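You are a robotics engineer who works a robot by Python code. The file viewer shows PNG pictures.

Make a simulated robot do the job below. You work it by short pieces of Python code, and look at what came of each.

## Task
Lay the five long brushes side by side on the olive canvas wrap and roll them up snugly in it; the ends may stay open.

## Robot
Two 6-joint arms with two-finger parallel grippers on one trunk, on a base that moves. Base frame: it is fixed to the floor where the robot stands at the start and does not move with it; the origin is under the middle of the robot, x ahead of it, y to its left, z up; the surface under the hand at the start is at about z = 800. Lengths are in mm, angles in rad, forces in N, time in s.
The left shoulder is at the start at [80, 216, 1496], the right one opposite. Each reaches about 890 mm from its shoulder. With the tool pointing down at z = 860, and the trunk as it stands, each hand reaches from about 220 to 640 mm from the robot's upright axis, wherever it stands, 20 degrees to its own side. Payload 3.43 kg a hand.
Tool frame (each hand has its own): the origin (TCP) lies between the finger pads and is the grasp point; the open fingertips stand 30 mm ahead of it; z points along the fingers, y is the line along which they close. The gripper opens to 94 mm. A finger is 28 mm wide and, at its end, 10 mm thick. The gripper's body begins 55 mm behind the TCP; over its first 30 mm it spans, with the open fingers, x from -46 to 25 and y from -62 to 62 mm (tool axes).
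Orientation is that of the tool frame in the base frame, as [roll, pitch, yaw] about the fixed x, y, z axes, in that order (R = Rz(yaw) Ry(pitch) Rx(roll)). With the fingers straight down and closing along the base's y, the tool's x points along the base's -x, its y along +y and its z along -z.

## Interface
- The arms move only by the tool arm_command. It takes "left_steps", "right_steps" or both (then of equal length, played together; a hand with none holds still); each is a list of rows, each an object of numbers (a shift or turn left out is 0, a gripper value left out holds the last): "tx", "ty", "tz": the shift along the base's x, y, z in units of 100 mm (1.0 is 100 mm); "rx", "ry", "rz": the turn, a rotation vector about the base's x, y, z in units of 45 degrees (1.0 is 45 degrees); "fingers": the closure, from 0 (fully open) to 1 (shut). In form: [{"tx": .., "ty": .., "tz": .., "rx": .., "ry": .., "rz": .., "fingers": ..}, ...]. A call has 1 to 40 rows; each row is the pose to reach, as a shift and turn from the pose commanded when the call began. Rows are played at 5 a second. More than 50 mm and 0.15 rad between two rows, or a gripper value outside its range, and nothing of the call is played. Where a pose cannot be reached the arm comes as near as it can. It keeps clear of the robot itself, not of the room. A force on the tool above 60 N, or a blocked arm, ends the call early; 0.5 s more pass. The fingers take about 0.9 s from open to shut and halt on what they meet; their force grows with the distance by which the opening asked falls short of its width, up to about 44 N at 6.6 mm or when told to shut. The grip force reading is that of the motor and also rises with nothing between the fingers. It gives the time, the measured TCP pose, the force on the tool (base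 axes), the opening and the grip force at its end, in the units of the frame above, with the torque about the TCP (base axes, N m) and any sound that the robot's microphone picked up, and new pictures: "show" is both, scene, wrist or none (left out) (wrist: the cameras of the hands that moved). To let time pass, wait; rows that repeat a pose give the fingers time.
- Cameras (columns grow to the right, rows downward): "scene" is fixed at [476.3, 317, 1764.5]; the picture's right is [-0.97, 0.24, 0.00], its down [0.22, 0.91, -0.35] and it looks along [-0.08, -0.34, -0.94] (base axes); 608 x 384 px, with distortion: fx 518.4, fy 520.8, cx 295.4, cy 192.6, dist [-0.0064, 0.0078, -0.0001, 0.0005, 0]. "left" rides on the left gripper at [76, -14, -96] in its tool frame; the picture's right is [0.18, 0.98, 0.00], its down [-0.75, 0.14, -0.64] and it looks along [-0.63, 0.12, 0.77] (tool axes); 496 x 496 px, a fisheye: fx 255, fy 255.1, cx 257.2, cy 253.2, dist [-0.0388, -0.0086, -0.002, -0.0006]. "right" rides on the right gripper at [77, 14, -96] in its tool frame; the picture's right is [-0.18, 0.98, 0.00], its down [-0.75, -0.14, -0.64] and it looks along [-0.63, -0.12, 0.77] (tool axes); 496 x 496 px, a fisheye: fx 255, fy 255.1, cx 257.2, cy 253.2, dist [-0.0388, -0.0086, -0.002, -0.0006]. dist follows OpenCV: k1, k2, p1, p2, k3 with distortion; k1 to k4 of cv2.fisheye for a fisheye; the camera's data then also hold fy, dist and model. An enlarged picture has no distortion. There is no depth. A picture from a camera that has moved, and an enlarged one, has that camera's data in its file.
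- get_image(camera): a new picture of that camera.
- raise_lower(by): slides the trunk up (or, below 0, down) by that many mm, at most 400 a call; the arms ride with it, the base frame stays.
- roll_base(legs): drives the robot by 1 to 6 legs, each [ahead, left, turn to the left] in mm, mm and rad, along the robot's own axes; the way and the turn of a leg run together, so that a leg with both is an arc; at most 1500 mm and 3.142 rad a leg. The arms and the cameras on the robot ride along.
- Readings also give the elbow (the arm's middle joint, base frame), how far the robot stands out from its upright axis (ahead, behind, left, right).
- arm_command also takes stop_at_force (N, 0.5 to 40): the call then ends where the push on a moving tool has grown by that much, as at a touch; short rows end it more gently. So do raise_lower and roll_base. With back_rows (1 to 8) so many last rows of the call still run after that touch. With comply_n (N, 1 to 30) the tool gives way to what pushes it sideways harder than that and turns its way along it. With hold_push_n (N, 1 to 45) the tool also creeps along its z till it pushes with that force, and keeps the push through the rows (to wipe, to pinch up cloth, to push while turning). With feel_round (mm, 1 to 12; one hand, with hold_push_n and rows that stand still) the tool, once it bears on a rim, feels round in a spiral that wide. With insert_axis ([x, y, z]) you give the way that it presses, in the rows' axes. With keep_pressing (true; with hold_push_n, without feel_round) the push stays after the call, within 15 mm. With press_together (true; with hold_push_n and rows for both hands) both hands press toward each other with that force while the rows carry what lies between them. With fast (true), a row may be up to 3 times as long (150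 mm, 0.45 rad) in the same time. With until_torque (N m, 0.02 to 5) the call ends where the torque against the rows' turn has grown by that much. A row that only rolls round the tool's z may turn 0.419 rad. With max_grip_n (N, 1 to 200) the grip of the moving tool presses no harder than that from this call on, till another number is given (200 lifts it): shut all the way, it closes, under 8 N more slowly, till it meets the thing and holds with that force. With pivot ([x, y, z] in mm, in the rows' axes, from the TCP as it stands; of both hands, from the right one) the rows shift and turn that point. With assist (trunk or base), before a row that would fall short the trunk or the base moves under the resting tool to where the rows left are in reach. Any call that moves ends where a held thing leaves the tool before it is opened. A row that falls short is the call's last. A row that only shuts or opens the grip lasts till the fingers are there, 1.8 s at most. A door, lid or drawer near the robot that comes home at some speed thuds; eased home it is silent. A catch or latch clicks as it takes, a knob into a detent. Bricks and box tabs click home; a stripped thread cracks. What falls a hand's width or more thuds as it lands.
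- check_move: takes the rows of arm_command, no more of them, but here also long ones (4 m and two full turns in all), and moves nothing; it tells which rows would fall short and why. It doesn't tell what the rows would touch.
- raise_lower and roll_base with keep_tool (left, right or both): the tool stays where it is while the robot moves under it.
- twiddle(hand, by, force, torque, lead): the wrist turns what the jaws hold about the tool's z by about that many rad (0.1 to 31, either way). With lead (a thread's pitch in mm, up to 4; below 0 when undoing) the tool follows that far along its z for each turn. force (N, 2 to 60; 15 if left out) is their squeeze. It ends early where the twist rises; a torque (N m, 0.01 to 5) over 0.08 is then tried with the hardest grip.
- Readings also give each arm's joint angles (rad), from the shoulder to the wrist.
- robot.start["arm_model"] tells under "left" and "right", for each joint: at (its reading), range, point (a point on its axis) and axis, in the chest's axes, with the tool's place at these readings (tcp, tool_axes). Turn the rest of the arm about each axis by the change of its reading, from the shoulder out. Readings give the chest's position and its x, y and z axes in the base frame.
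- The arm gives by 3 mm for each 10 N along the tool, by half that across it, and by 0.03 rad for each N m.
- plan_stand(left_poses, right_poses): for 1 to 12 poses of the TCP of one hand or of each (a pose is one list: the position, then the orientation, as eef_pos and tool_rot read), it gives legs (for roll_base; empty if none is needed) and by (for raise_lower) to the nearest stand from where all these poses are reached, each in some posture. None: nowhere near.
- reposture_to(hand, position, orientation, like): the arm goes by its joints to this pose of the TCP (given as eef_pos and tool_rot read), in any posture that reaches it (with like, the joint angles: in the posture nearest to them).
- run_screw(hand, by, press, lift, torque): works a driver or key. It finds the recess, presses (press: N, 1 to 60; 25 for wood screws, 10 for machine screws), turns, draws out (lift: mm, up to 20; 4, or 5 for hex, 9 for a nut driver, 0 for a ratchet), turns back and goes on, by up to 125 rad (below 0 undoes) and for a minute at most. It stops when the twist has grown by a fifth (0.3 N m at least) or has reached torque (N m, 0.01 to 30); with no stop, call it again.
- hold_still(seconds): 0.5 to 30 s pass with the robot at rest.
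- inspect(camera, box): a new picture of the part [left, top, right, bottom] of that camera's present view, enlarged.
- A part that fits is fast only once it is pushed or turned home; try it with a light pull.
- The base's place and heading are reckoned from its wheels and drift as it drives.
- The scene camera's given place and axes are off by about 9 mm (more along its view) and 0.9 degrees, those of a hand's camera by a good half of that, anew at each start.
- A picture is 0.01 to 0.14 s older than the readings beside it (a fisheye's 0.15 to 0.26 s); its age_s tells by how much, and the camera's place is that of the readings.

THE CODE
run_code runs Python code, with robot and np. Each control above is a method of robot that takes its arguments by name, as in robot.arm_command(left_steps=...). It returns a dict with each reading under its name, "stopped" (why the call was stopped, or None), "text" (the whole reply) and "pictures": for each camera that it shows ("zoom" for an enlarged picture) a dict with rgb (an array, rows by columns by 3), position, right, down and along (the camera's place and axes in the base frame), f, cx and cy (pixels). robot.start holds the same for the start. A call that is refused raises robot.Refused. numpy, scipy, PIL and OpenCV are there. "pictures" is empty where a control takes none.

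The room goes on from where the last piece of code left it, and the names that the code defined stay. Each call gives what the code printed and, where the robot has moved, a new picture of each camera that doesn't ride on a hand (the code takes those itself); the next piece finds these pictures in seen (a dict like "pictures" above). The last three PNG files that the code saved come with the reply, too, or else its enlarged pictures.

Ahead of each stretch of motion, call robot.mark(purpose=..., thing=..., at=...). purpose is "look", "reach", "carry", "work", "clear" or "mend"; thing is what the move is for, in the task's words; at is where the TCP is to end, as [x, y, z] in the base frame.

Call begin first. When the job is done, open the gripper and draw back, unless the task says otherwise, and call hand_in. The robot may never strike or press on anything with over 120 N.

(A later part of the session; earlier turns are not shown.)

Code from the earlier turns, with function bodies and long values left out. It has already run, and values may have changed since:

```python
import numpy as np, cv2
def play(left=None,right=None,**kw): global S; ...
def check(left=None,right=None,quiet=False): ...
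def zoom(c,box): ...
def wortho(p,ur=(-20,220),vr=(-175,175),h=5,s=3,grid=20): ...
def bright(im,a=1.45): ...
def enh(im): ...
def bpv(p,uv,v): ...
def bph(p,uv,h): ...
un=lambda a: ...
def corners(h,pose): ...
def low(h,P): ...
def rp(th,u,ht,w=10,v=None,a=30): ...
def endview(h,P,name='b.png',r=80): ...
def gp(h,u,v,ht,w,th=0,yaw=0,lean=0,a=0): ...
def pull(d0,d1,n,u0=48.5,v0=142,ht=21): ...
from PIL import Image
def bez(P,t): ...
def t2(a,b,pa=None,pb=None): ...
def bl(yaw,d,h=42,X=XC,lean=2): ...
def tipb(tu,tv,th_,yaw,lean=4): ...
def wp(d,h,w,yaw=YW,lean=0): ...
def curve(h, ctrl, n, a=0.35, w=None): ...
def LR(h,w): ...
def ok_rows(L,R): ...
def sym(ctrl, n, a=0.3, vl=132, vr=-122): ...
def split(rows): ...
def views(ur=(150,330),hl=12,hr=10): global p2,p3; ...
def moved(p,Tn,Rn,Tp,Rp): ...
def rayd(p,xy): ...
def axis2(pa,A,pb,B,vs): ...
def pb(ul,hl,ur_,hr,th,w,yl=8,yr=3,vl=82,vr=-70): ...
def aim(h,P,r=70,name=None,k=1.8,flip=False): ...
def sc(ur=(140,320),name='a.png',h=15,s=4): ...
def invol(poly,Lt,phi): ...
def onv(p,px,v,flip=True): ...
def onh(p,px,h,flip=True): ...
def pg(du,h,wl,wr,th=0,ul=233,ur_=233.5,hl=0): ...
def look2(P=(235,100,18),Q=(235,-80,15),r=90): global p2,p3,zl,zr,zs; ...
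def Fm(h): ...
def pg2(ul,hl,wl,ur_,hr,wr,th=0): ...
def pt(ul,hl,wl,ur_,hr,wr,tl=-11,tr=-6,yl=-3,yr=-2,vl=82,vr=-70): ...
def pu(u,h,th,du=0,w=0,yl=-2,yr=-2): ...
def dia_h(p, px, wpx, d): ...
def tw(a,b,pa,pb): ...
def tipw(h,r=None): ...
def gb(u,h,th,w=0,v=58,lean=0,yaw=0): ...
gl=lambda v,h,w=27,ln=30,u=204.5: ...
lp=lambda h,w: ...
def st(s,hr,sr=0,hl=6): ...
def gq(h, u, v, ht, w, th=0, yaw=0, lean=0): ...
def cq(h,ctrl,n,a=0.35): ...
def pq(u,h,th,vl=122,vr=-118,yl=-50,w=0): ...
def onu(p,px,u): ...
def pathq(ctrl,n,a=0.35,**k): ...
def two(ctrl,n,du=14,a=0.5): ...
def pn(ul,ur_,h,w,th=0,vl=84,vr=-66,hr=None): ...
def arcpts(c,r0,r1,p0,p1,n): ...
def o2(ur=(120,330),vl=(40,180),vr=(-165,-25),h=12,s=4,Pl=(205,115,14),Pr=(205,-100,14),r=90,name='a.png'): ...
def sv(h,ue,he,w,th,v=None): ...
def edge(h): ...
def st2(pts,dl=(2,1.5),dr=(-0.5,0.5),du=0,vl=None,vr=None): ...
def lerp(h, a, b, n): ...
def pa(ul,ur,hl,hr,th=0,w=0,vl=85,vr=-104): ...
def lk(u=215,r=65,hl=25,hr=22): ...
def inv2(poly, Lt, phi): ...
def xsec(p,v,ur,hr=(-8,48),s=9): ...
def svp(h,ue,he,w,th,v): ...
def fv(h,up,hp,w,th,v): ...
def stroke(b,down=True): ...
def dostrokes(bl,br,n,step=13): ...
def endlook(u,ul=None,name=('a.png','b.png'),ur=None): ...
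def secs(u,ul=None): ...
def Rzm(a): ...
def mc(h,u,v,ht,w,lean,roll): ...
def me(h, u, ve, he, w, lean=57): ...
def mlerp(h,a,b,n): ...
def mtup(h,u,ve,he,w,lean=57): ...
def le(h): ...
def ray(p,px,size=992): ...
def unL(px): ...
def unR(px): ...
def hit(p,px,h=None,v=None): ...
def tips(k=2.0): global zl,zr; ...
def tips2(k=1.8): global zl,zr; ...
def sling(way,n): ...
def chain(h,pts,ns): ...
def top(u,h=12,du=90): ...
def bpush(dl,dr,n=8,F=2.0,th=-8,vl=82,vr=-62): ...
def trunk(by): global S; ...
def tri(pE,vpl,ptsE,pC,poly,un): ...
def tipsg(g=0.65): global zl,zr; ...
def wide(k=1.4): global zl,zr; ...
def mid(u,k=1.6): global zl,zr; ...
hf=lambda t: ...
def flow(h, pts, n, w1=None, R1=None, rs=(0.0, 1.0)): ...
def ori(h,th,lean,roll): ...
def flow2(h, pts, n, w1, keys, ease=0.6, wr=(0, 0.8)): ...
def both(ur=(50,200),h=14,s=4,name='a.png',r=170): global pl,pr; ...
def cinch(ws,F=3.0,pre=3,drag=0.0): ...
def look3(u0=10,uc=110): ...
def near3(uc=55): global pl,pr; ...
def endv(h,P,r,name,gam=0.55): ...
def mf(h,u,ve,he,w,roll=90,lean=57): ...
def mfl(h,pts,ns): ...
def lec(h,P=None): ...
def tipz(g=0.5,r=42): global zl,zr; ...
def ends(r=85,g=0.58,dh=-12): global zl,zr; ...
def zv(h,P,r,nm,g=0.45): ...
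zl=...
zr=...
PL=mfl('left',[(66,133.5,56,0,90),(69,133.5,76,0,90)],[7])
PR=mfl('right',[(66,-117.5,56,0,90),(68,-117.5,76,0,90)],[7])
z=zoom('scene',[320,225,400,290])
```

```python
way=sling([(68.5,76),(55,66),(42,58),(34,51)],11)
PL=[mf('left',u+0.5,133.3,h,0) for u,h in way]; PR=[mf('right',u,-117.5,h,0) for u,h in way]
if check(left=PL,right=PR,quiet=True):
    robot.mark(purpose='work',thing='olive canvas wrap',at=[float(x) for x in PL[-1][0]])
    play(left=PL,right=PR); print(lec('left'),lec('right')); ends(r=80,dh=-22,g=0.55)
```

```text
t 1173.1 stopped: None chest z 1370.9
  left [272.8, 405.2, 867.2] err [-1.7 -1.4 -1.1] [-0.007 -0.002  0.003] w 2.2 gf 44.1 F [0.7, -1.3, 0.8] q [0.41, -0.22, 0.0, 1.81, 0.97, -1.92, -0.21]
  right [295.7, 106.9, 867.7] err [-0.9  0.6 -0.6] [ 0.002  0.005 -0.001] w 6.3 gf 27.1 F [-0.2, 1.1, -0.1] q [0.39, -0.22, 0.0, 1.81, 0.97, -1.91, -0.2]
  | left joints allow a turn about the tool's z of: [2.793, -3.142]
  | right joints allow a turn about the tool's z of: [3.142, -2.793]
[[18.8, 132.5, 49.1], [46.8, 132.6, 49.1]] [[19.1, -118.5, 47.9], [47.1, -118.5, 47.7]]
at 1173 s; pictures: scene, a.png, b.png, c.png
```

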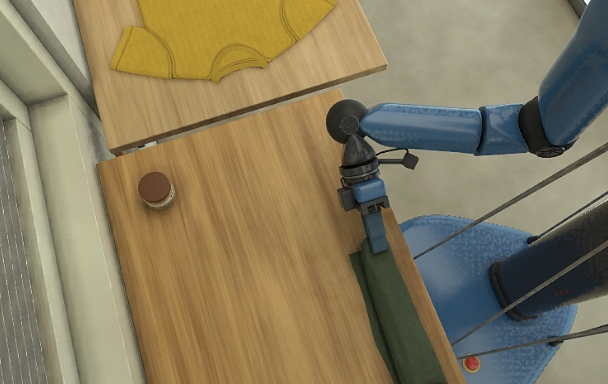

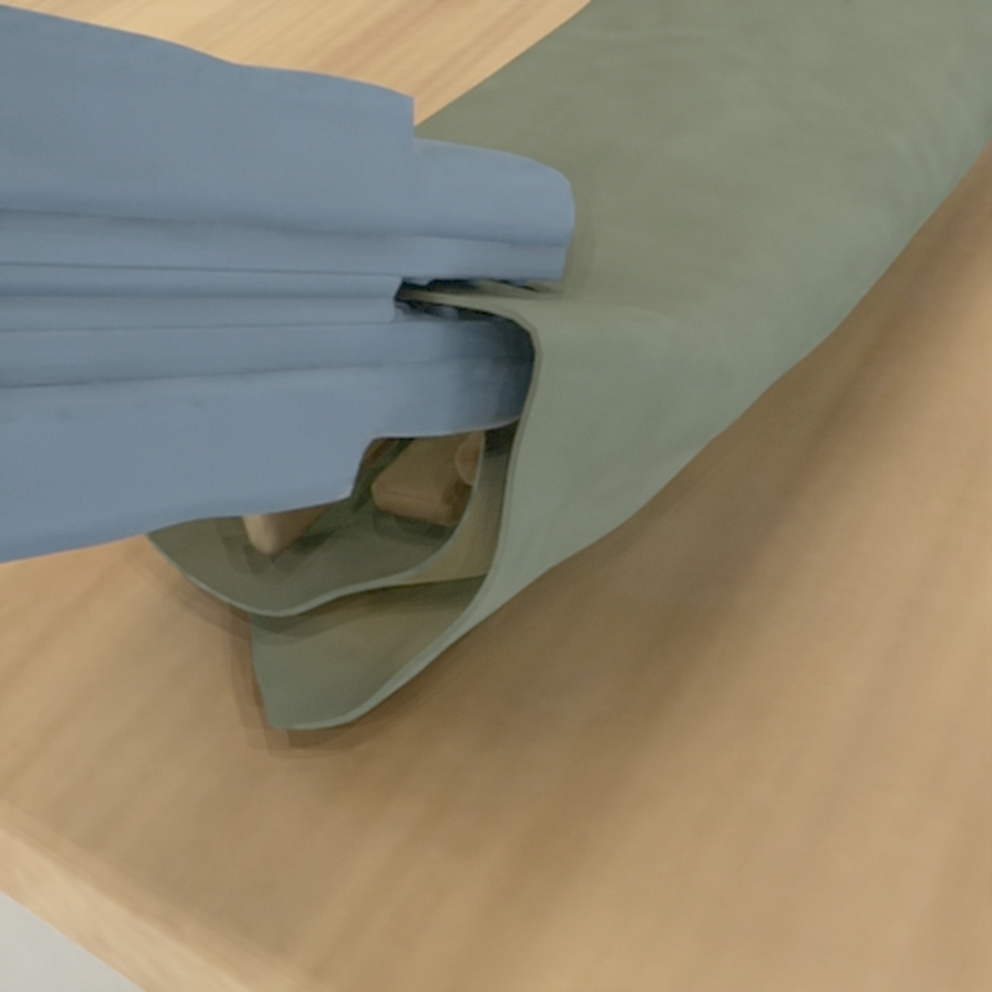

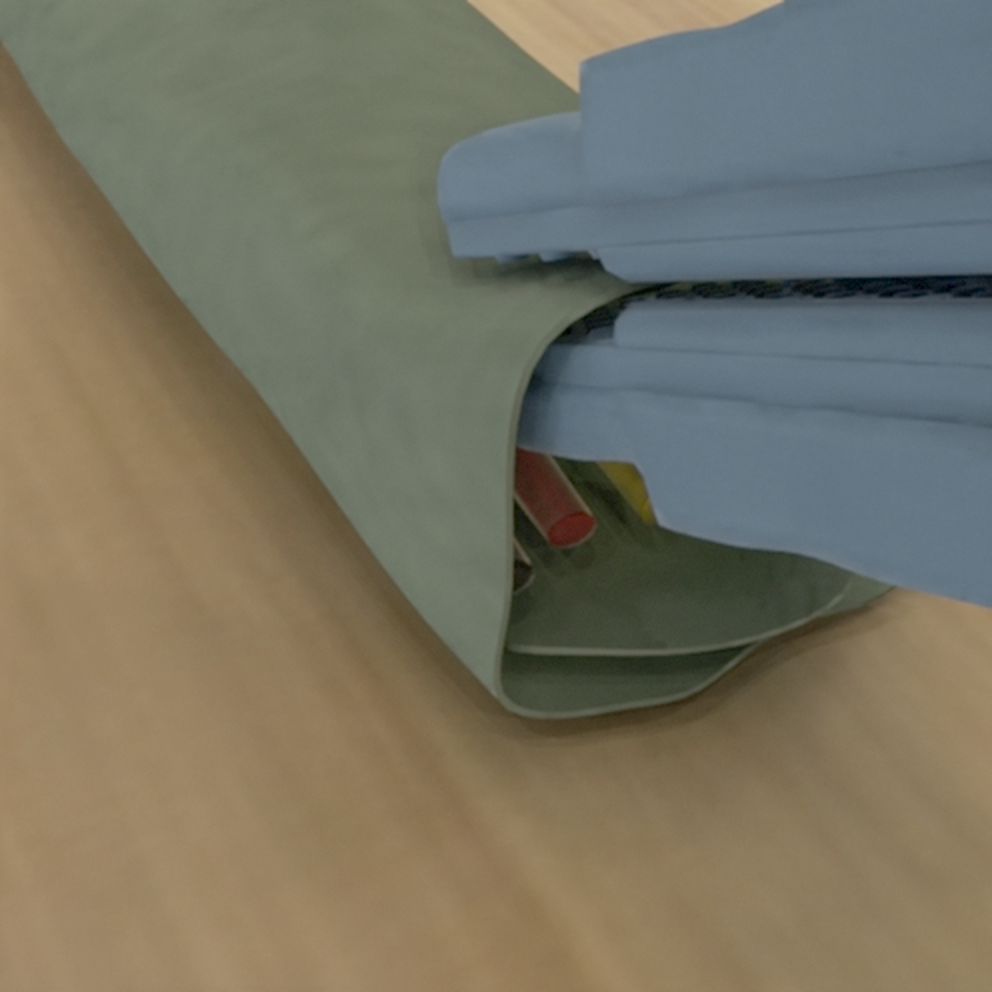

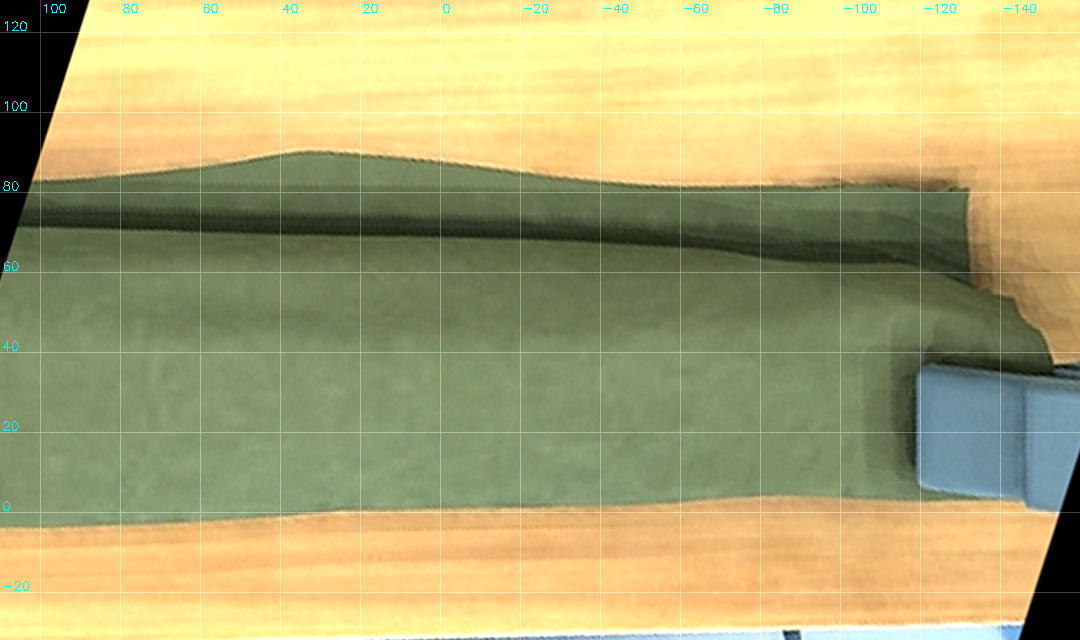

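```python
way=sling([(34,51),(46,47),(60,42),(74,38)],11); ro=np.linspace(90,108,12)[1:]
PL=[mf('left',u+0.5,133.3,h+1,0,r) for (u,h),r in zip(way,ro)]; PR=[mf('right',u,-117.8,h,0,r) for (u,h),r in zip(way,ro)]
if check(left=PL,right=PR,quiet=True):
    robot.mark(purpose='work',thing='olive canvas wrap',at=[float(x) for x in PL[-1][0]])
    play(left=PL,right=PR); print(lec('left'),lec('right')); ends(r=90,dh=-16,g=0.55)
```

```text
t 1175.7 stopped: None chest z 1370.9
  left [312.1, 406.6, 856.0] err [-2.3 -3.  -0.3] [-0.01  -0.001 -0.   ] w 2.2 gf 44.0 F [-0.1, -4.2, -0.3] q [0.36, -0.11, 0.0, 1.67, 0.97, -1.86, 0.11]
  right [335.2, 109.6, 854.1] err [-1.3  0.6 -1.2] [ 0.01  -0.001  0.001] w 6.2 gf 26.6 F [-0.1, 4.0, 0.5] q [0.34, -0.12, 0.0, 1.67, 0.97, -1.85, 0.11]
  | left joints allow a turn about the tool's z of: [2.967, -2.793]
  | right joints allow a turn about the tool's z of: [2.793, -2.967]
[[58.3, 128.6, 41.7], [84.9, 133.2, 34.4]] [[58.5, -116.2, 38.1], [85.1, -120.8, 30.9]]
at 1176 s; pictures: scene, a.png, b.png, c.png
```

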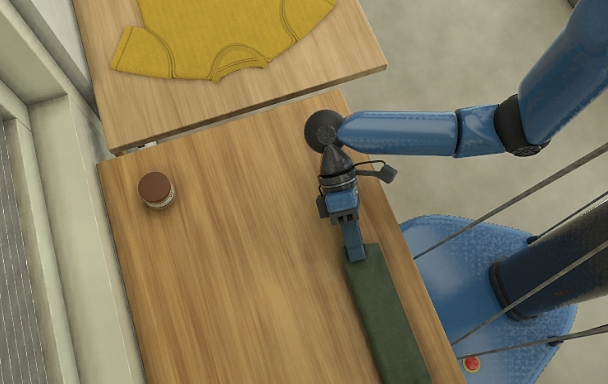

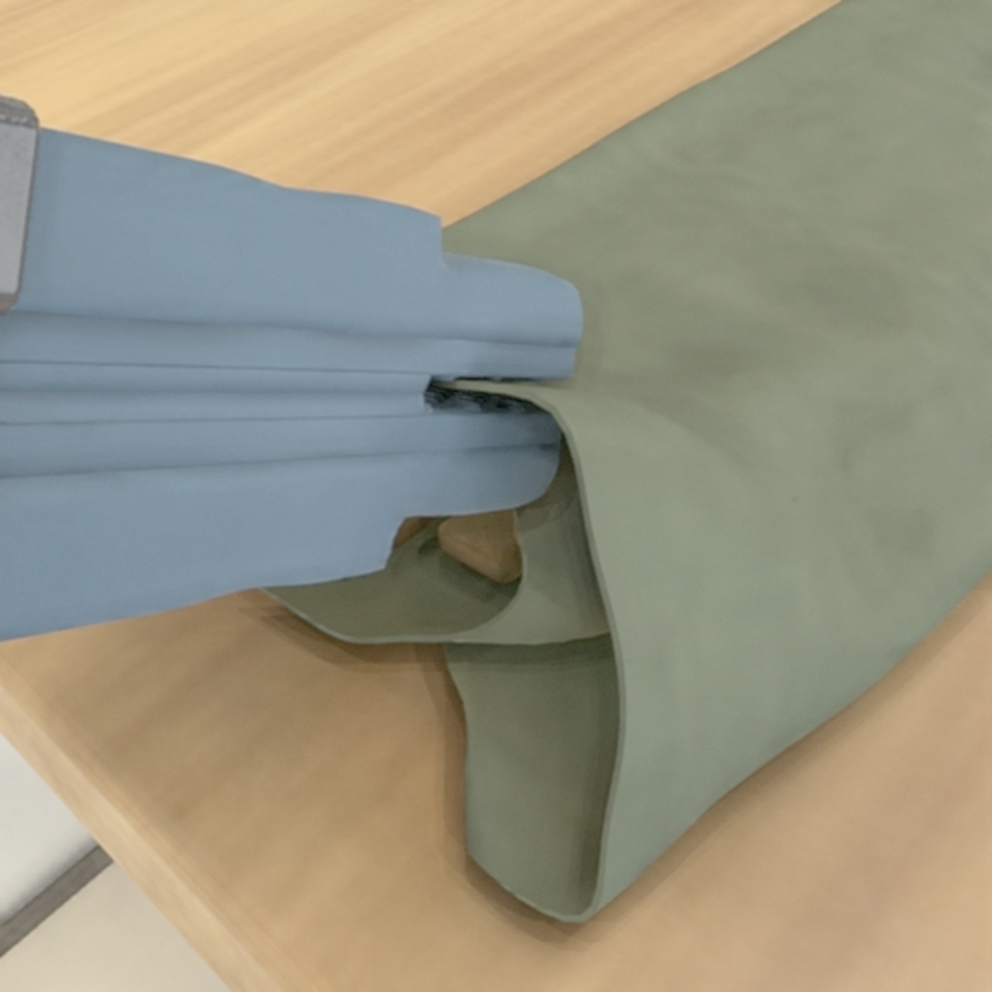

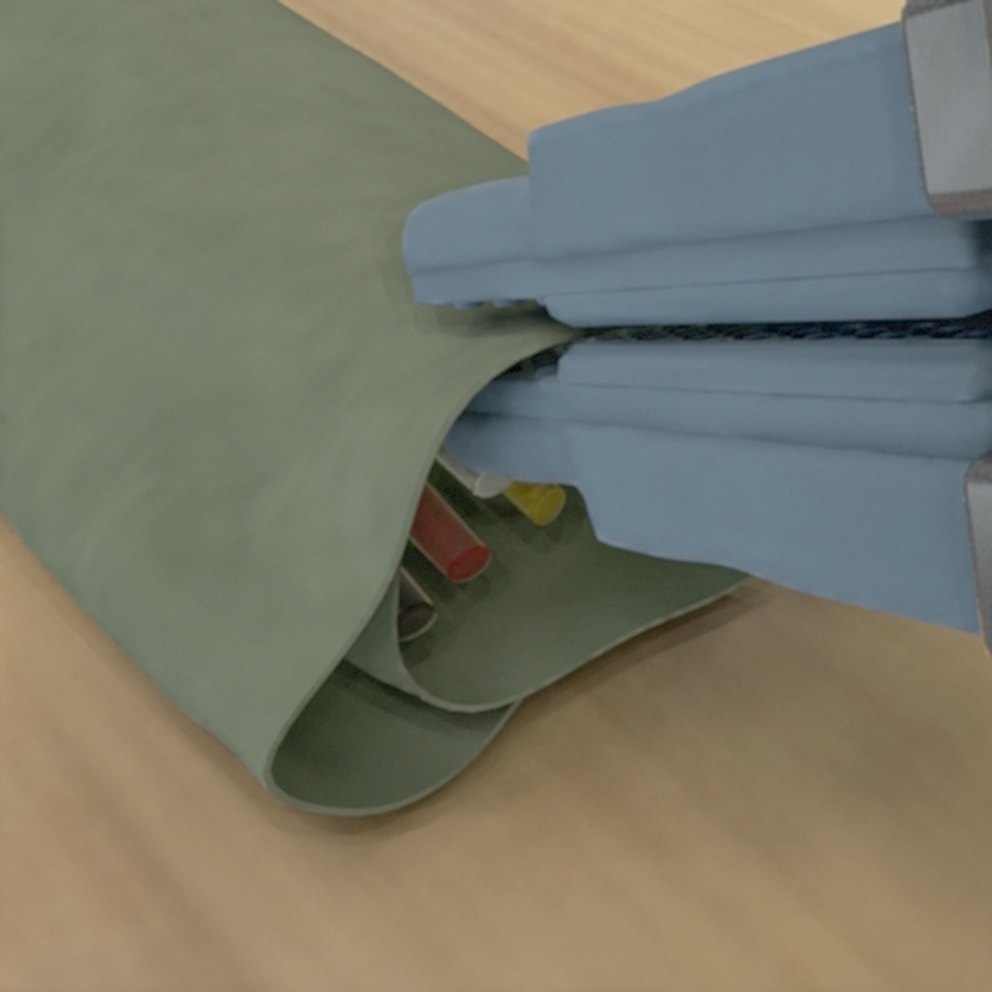

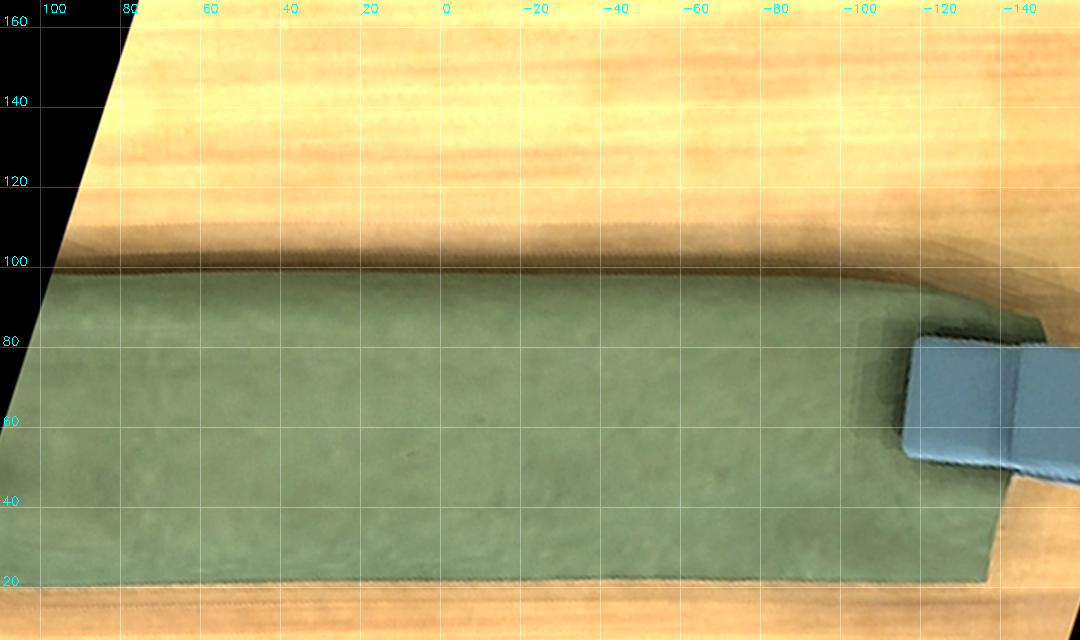

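```python
PL=mfl('left',[(74.5,133.3,39,0,108),(74.5,131.5,37,0,104),(74.5,132,36,16,100),(74,140,33,22,96),(70,152,31,24,92),(64,160,26,24,90)],[2,2,2,2,2])
PR=mfl('right',[(74,-117.8,38,0,108),(74,-116.5,34,0,104),(74,-118,30,20,100),(74,-128,27,24,96),(70,-143,24,24,92),(64,-154,21,24,90)],[2,2,2,2,2])
if check(left=PL,right=PR,quiet=True):
    robot.mark(purpose='reach',thing='olive canvas wrap',at=[float(x) for x in PL[-1][0]])
    play(left=PL,right=PR); print(lec('left'),lec('right')); ends(r=90,dh=-16,g=0.55)
    zl=zv('left',(60,140,16),66,'a.png',0.55); zr=zv('right',(60,-130,16),66,'b.png',0.52)
```

```text
t 1178.5 stopped: None chest z 1370.9
  left [301.1, 429.5, 851.2] err [-1.3  0.6 -2.2] [-0.01   0.002 -0.002] w 23.8 gf 0.1 F [0.1, -0.2, -0.7] q [0.43, -0.11, 0.0, 1.66, 0.95, -1.92, -0.26]
  right [329.3, 78.0, 848.0] err [ 0.5 -0.7 -0.4] [0.006 0.    0.006] w 24.0 gf 0.1 F [0.7, 0.5, 0.1] q [0.44, -0.1, 0.0, 1.63, 0.94, -1.92, -0.29]
  | left joints allow a turn about the tool's z of: [2.618, -3.142]
  | right joints allow a turn about the tool's z of: [3.142, -2.618]
[[48.6, 160.4, 24.1], [76.6, 160.3, 24.0]] [[50.4, -154.6, 20.7], [78.4, -154.5, 20.7]]
at 1179 s; pictures: scene, c.png, a.png, b.png
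```

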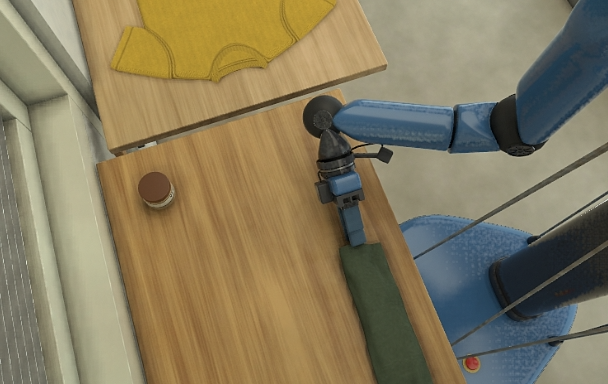

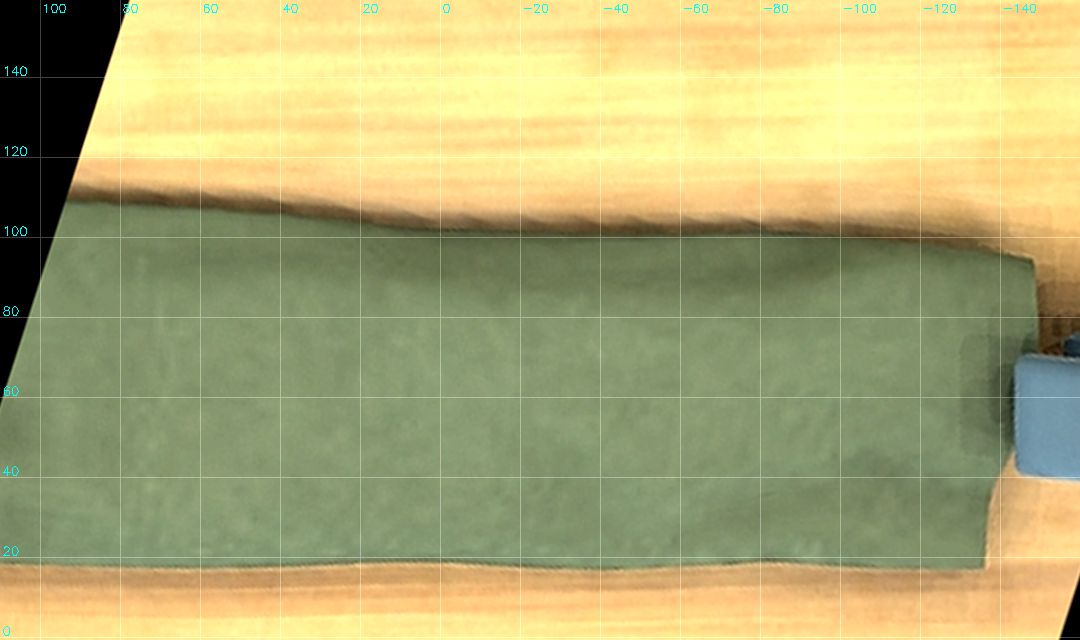

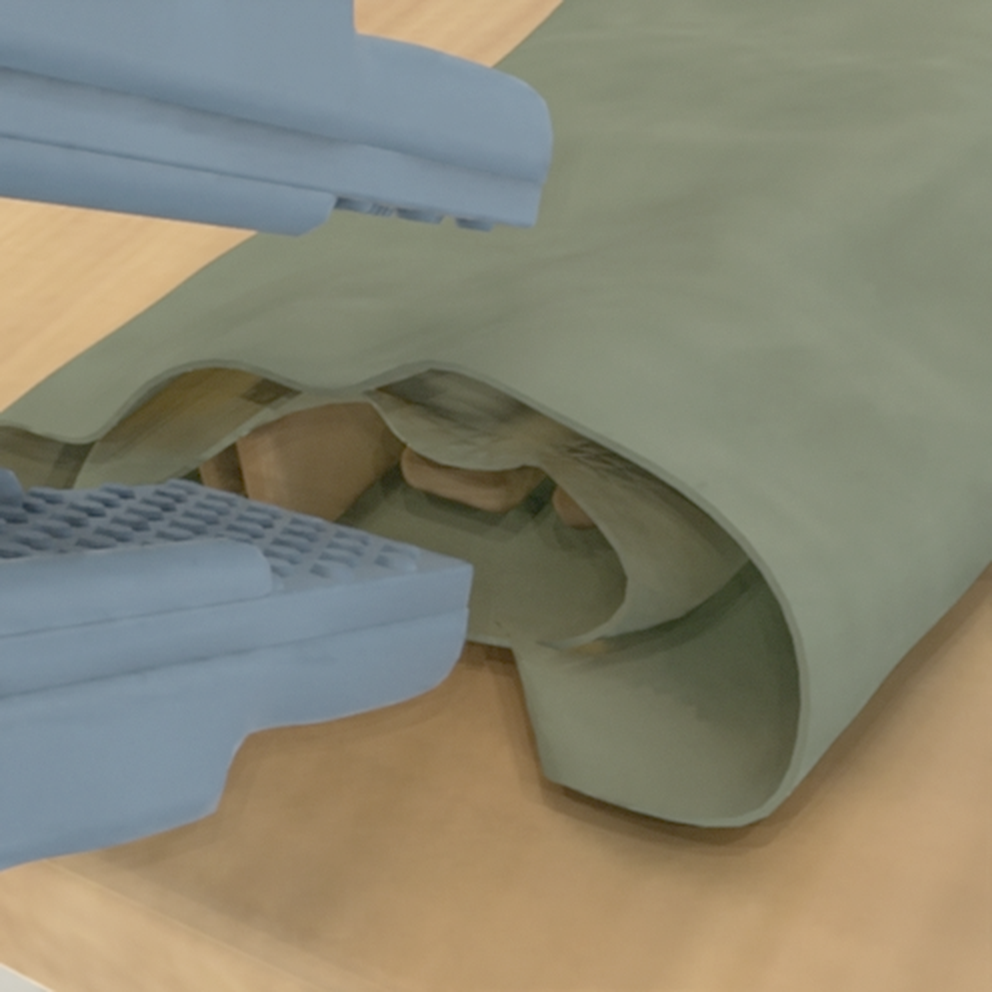

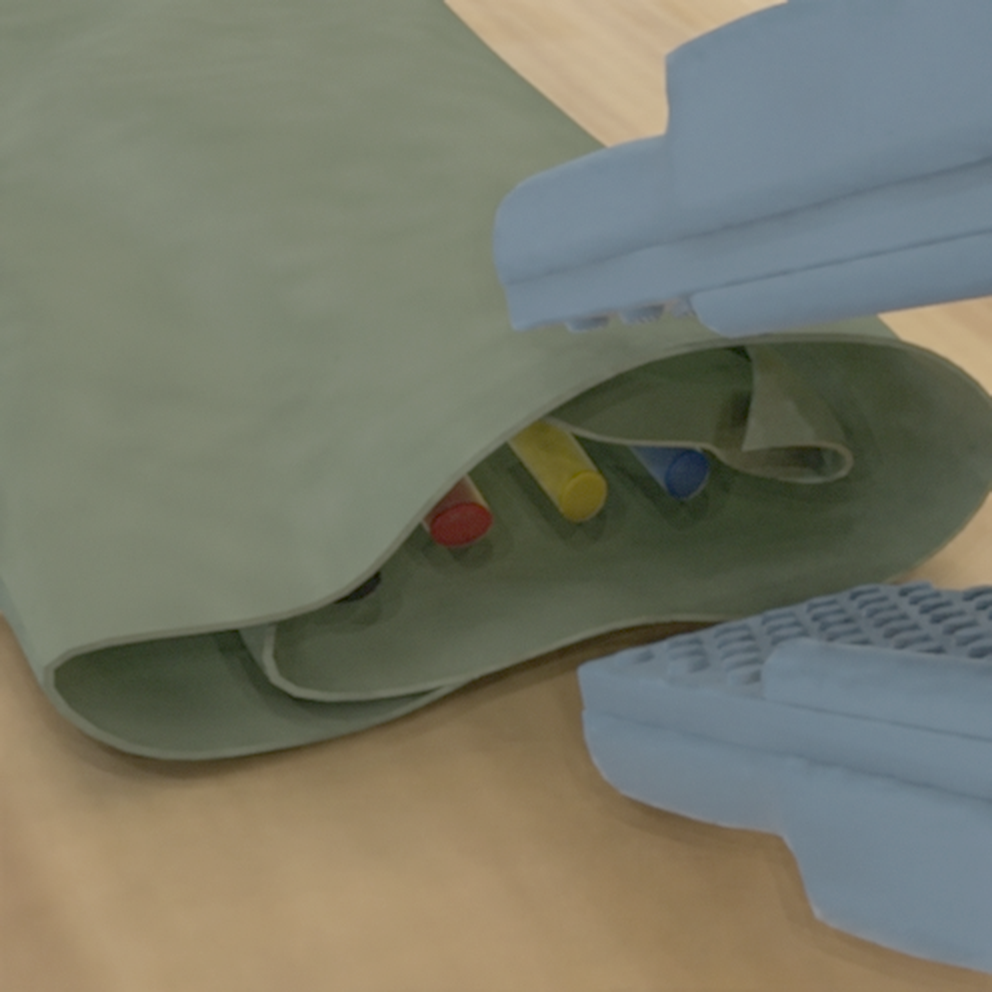

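```python
for nm,px in (('outer near',(803,690)),('outer',(690,500)),('outer apex',(430,365)),('outer dip',(330,388)),('outer apex2',(215,363)),('outer',(80,440)),('in near',(627,590)),('in top',(535,466)),('in sag',(470,470)),('in apex',(350,402)),('in',(240,435)),('red',(460,490)),('black',(572,512)),('yellow',(245,470))):
    print('L',nm,[hit(zl,unL(px),v=v).tolist() for v in (136,141,146)])
for nm,px in (('in bottom',(540,645)),('fold',(548,778)),('out bottom',(740,827))):
    print('L',nm,hit(zl,unL(px),h=3))
for nm,px in (('outer near',(48,685)),('outer',(300,612)),('outer',(500,450)),('outer apex',(750,342)),('in near',(268,665)),('flap',(600,437)),('flap',(720,455)),('curl',(850,460)),('black',(362,585)),('red',(460,522)),('yellow',(582,495)),('blue',(686,473))):
    print('R',nm,[hit(zr,unR(px),v=v).tolist() for v in (-118,-126,-134)])
for nm,px in (('in bottom',(350,697)),('bottom',(650,622))):
    print('R',nm,hit(zr,unR(px),h=3))
z=zv('left',(75,140,16),100,'a.png',0.55)
```

```text
L outer near [[30.2, 136.0, -0.4], [28.2, 141.0, 4.6], [26.2, 146.0, 9.7]]
L outer [[39.3, 136.0, 17.3], [36.9, 141.0, 21.6], [34.5, 146.0, 25.9]]
L outer apex [[63.0, 136.0, 25.7], [59.5, 141.0, 29.6], [56.0, 146.0, 33.4]]
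L outer dip [[74.8, 136.0, 20.5], [70.7, 141.0, 24.6], [66.7, 146.0, 28.7]]
L outer apex2 [[88.7, 136.0, 20.4], [84.0, 141.0, 24.5], [79.3, 146.0, 28.6]]
L outer [[111.9, 136.0, 4.8], [106.1, 141.0, 9.7], [100.4, 146.0, 14.5]]
L in near [[45.7, 136.0, 5.3], [43.0, 141.0, 10.2], [40.3, 146.0, 15.0]]
L in top [[53.6, 136.0, 17.0], [50.5, 141.0, 21.3], [47.5, 146.0, 25.5]]
L in sag [[60.4, 136.0, 14.7], [57.0, 141.0, 19.1], [53.6, 146.0, 23.4]]
L in apex [[72.7, 136.0, 19.4], [68.7, 141.0, 23.5], [64.8, 146.0, 27.7]]
L in [[87.5, 136.0, 11.7], [82.9, 141.0, 16.3], [78.2, 146.0, 20.8]]
L red [[61.8, 136.0, 12.0], [58.4, 141.0, 16.5], [54.9, 146.0, 21.0]]
L black [[50.4, 136.0, 12.8], [47.5, 141.0, 17.2], [44.6, 146.0, 21.7]]
L yellow [[87.9, 136.0, 7.1], [83.3, 141.0, 11.9], [78.6, 146.0, 16.6]]
L in bottom [ 50.7 143.4   3. ]
L fold [ 42.7 157.4   3. ]
L out bottom [ 27.5 155.4   3. ]
R outer near [[21.2, -118.0, -2.3], [19.9, -126.0, 4.3], [18.5, -134.0, 10.9]]
R outer [[41.9, -118.0, -0.5], [39.2, -126.0, 6.0], [36.5, -134.0, 12.5]]
R outer [[60.3, -118.0, 13.5], [56.4, -126.0, 19.1], [52.5, -134.0, 24.7]]
R outer apex [[86.4, -118.0, 21.3], [80.8, -126.0, 26.4], [75.3, -134.0, 31.5]]
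R in near [[39.0, -118.0, -5.8], [36.5, -126.0, 1.1], [34.0, -134.0, 7.9]]
R flap [[70.6, -118.0, 13.0], [66.0, -126.0, 18.6], [61.5, -134.0, 24.2]]
R flap [[84.8, -118.0, 8.0], [79.3, -126.0, 14.0], [73.9, -134.0, 19.9]]
R curl [[102.2, -118.0, 3.9], [95.6, -126.0, 10.1], [89.1, -134.0, 16.3]]
R black [[47.5, -118.0, 1.1], [44.5, -126.0, 7.5], [41.4, -134.0, 13.9]]
R red [[56.7, -118.0, 6.1], [53.1, -126.0, 12.2], [49.4, -134.0, 18.2]]
R yellow [[69.2, -118.0, 6.4], [64.8, -126.0, 12.5], [60.3, -134.0, 18.5]]
R blue [[80.9, -118.0, 6.6], [75.7, -126.0, 12.6], [70.5, -134.0, 18.7]]
R in bottom [  40.2 -134.8    3. ]
R bottom [  68.1 -135.     3. ]
at 1179 s; pictures: a.png
```

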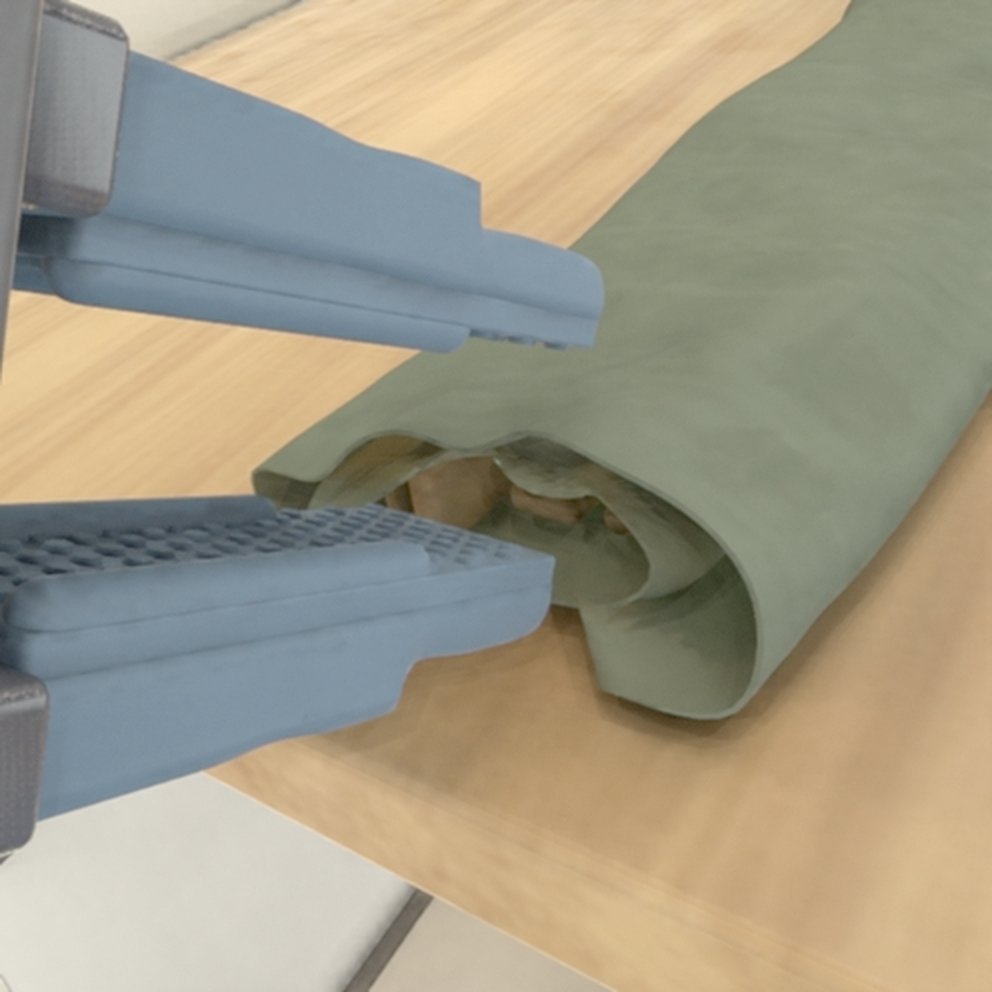

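```python
PL=mfl('left',[(64,160,26,24,90),(61.5,151,18,24,78),(61,146,16,24,74),(61,136.5,16,24,74)],[3,2,3])
PR=mfl('right',[(64,-154,21,24,90),(56,-146,17,24,78),(54,-139,15.5,24,74),(53.5,-128,15.5,24,74)],[3,2,3])
print(low('left',PL),low('right',PR))
if check(left=PL,right=PR,quiet=True):
    robot.mark(purpose='reach',thing='olive canvas wrap',at=[float(x) for x in PL[-1][0]])
    play(left=PL,right=PR); print(lec('left'),lec('right')); tipz(r=52)
```

```text
[16.0, 12.6, 9.3, 7.9, 6.6, 6.6, 6.6, 6.6] [12.4, 10.3, 8.3, 7.2, 6.1, 6.1, 6.1, 6.1]
t 1180.6 stopped: None chest z 1370.9
  left [296.4, 404.8, 841.5] err [-1.5 -0.5 -1.5] [-0.007  0.008 -0.002] w 23.8 gf 0.0 F [0.3, -0.7, -0.1] q [0.36, -0.15, 0.0, 1.66, 0.96, -1.85, -0.52]
  right [312.6, 104.1, 841.2] err [-0.5  0.8 -1.3] [0.    0.003 0.002] w 24.0 gf 0.0 F [-0.9, -0.7, 0.1] q [0.38, -0.16, 0.0, 1.68, 0.95, -1.86, -0.54]
  | left joints allow a turn about the tool's z of: [2.443, -3.491]
  | right joints allow a turn about the tool's z of: [3.491, -2.443]
[[45.7, 138.0, 11.5], [72.7, 133.8, 17.8]] [[39.5, -129.3, 11.0], [66.4, -125.0, 17.4]]
at 1181 s; pictures: scene, a.png, b.png
```

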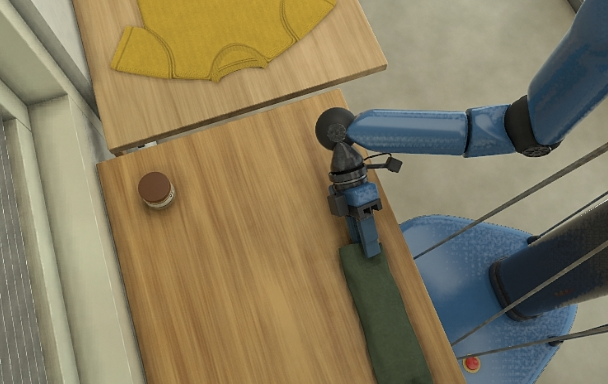

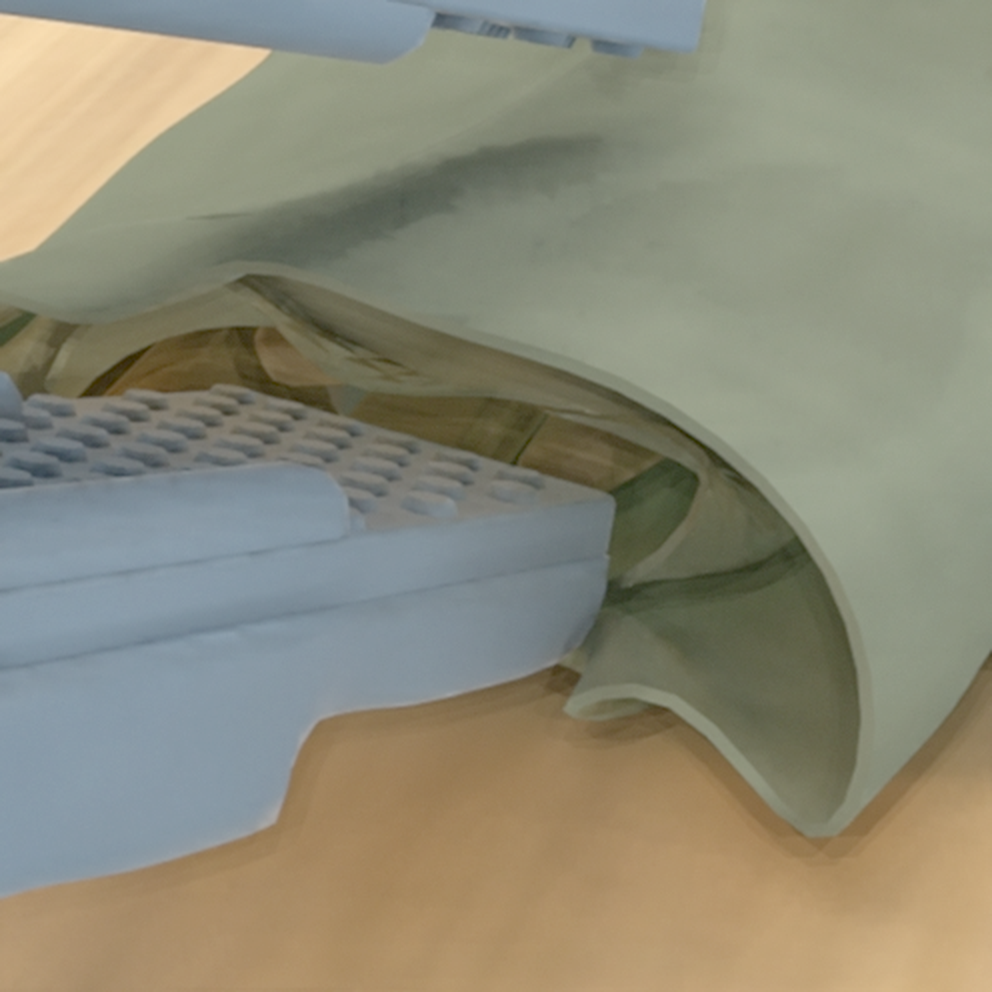

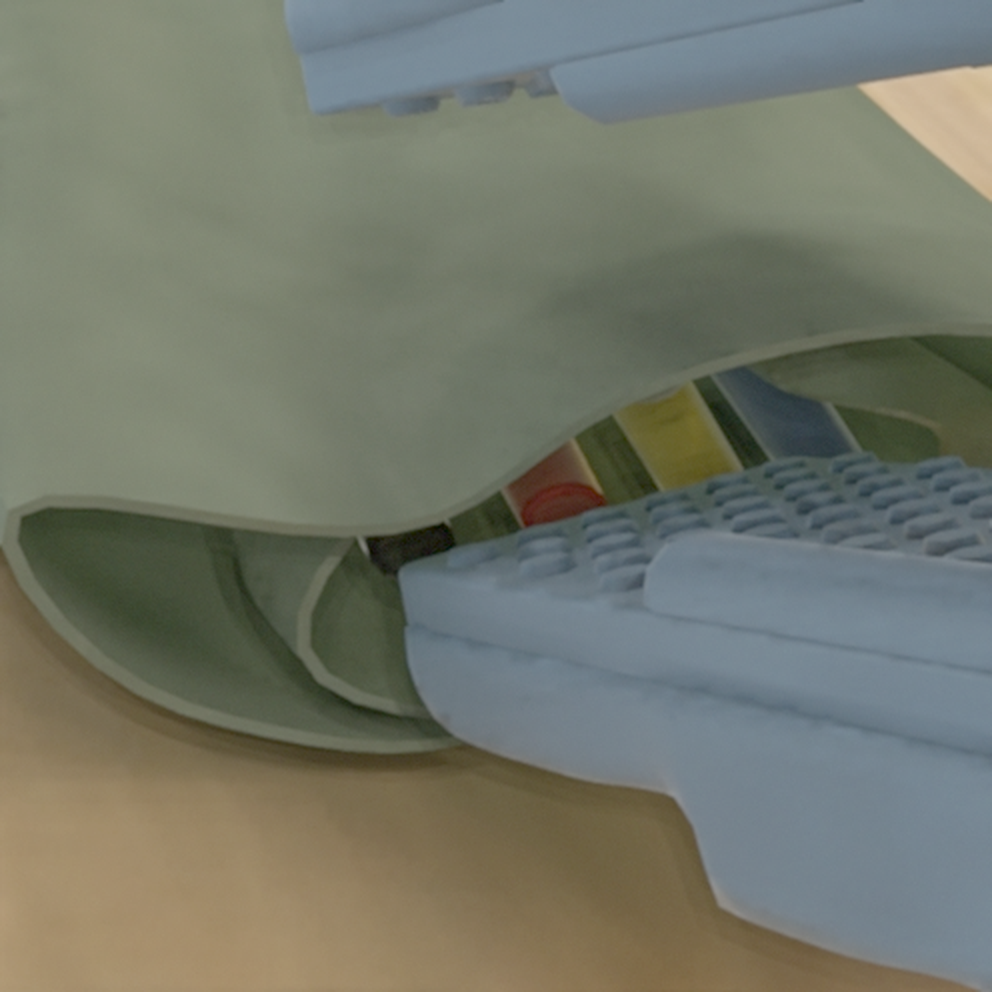

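```python
PL=mfl('left',[(61,136.5,16,24,74),(56.5,135.5,21,24,72),(55.5,130,23,24,72)],[2,3])
PR=mfl('right',[(53.5,-128,15.5,24,74),(46,-127,20.5,24,74),(44.5,-118,23.5,24,74)],[2,3])
if check(left=PL,right=PR,quiet=True):
    play(left=PL,right=PR); print(lec('left'),lec('right')); tipz(r=52)
```

```text
t 1181.8 stopped: None chest z 1370.9
  left [291.8, 397.8, 848.9] err [-0.7 -0.6 -1. ] [-0.005  0.004  0.001] w 23.8 gf 0.2 F [-0.4, -0.5, 0.4] q [0.35, -0.17, 0.0, 1.71, 0.96, -1.85, -0.54]
  right [302.4, 111.6, 848.9] err [-0.9 -1.  -1.6] [0.    0.003 0.002] w 24.0 gf 0.0 F [-0.3, -0.3, 0.0] q [0.36, -0.2, 0.0, 1.74, 0.96, -1.86, -0.51]
  | left joints allow a turn about the tool's z of: [2.443, -3.491]
  | right joints allow a turn about the tool's z of: [3.491, -2.443]
[[41.3, 131.6, 18.6], [68.0, 126.9, 25.7]] [[29.9, -121.0, 18.7], [56.8, -116.8, 25.1]]
at 1182 s; pictures: scene, a.png, b.png
```

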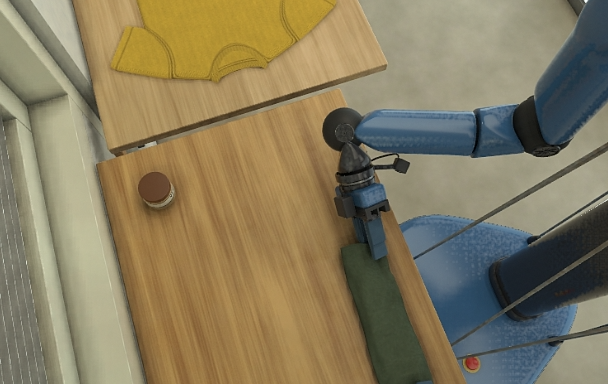

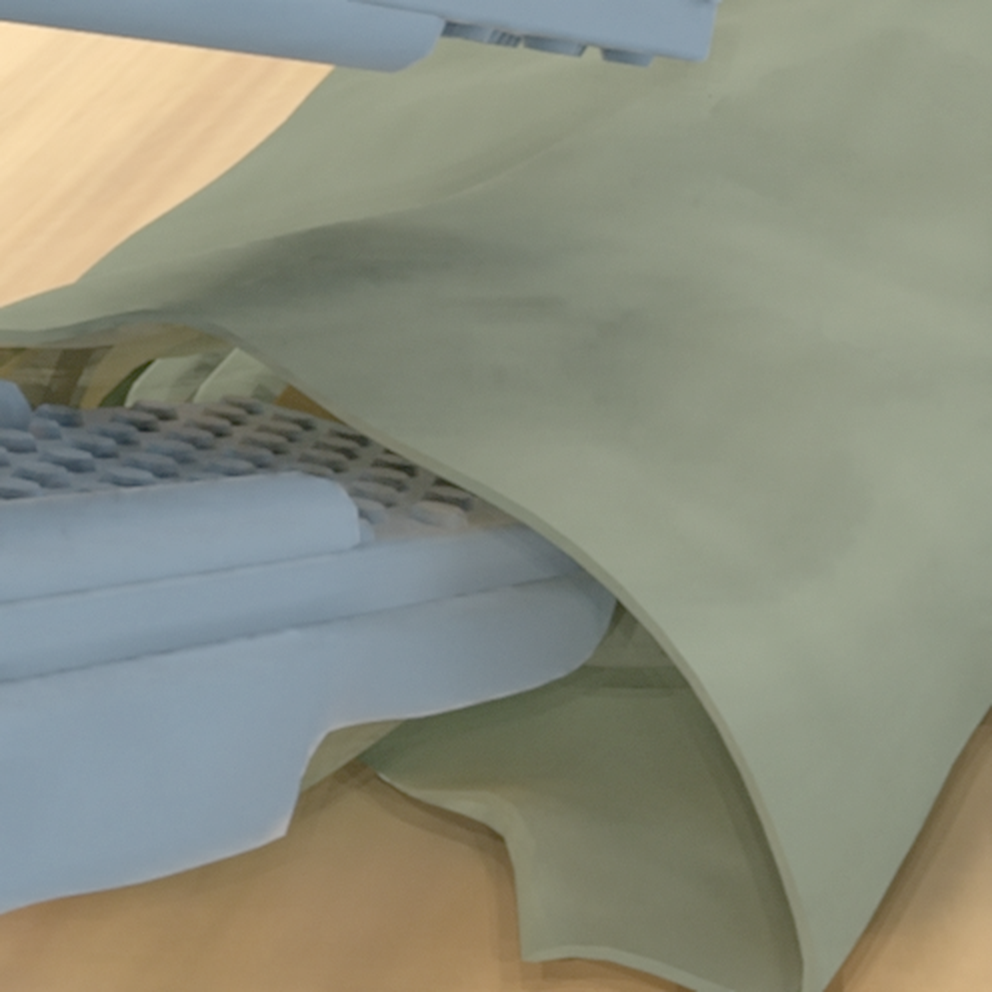

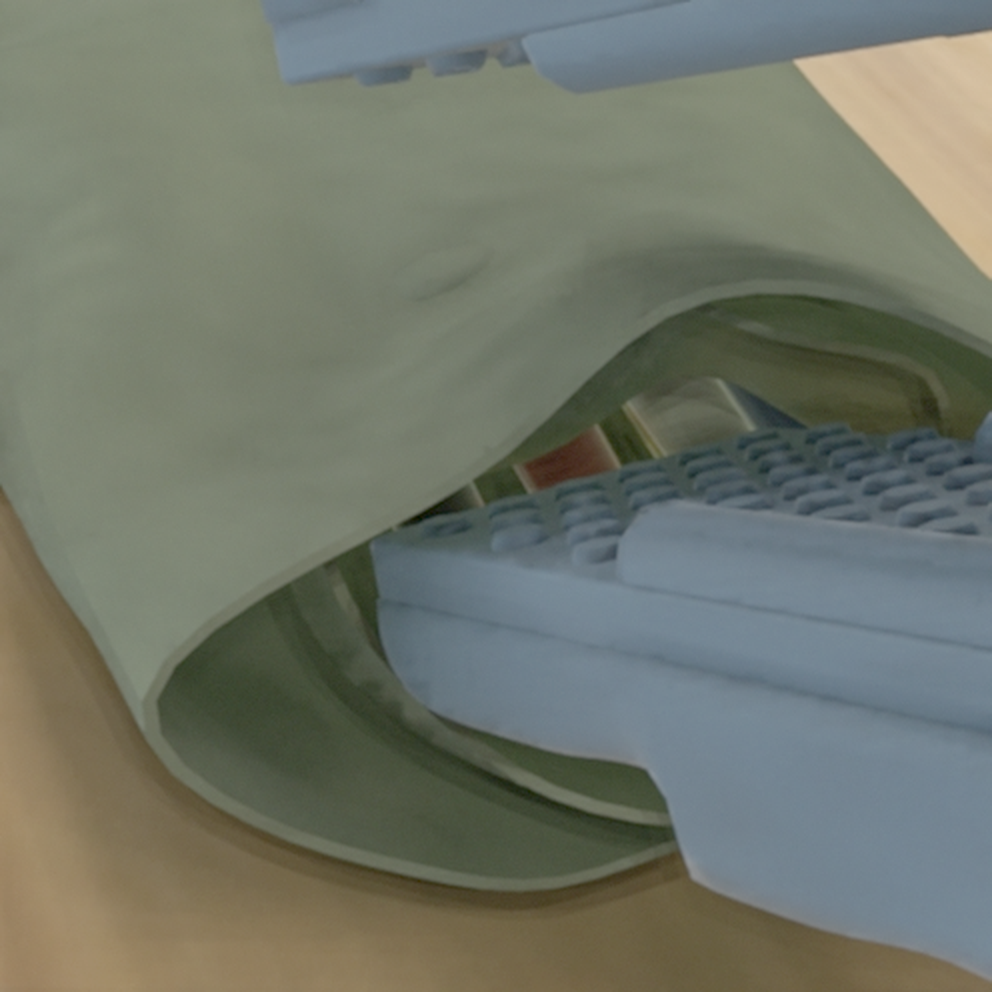

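```python
for nm,px in (('flap',(560,440)),('flap',(680,385)),('flap',(722,378)),('outer',(450,495)),('outer',(620,355)),('outer apex',(770,287)),('curl',(720,318)),('curl',(900,365)),('white',(690,425))):
    print('R',nm,[hit(zr,unR(px),h=h).tolist() for h in (20,25,30,35)])
z=zoom('scene',[325,225,405,290]); Image.fromarray(bright(wortho(z,ur=(0,110),vr=(-165,-70),h=28,s=7,grid=10))).save('a.png')
```

```text
R flap [[44.8, -111.7, 20.0], [39.8, -119.3, 25.0], [34.9, -126.8, 30.0], [29.9, -134.3, 35.0]]
R flap [[57.4, -104.0, 20.0], [51.5, -112.1, 25.0], [45.6, -120.2, 30.0], [39.7, -128.3, 35.0]]
R flap [[61.5, -102.7, 20.0], [55.3, -110.8, 25.0], [49.2, -119.0, 30.0], [43.0, -127.2, 35.0]]
R outer [[34.9, -118.2, 20.0], [30.6, -125.3, 25.0], [26.3, -132.3, 30.0], [22.1, -139.4, 35.0]]
R outer [[54.1, -100.7, 20.0], [48.4, -109.0, 25.0], [42.8, -117.3, 30.0], [37.2, -125.7, 35.0]]
R outer apex [[73.0, -88.4, 20.0], [66.0, -97.6, 25.0], [59.0, -106.8, 30.0], [52.0, -116.0, 35.0]]
R curl [[65.6, -94.1, 20.0], [59.1, -102.9, 25.0], [52.6, -111.7, 30.0], [46.2, -120.5, 35.0]]
R curl [[79.8, -98.6, 20.0], [72.3, -107.1, 25.0], [64.8, -115.6, 30.0], [57.4, -124.0, 35.0]]
R white [[55.8, -109.0, 20.0], [50.0, -116.8, 25.0], [44.3, -124.5, 30.0], [38.5, -132.2, 35.0]]
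at 1182 s; pictures: a.png
```

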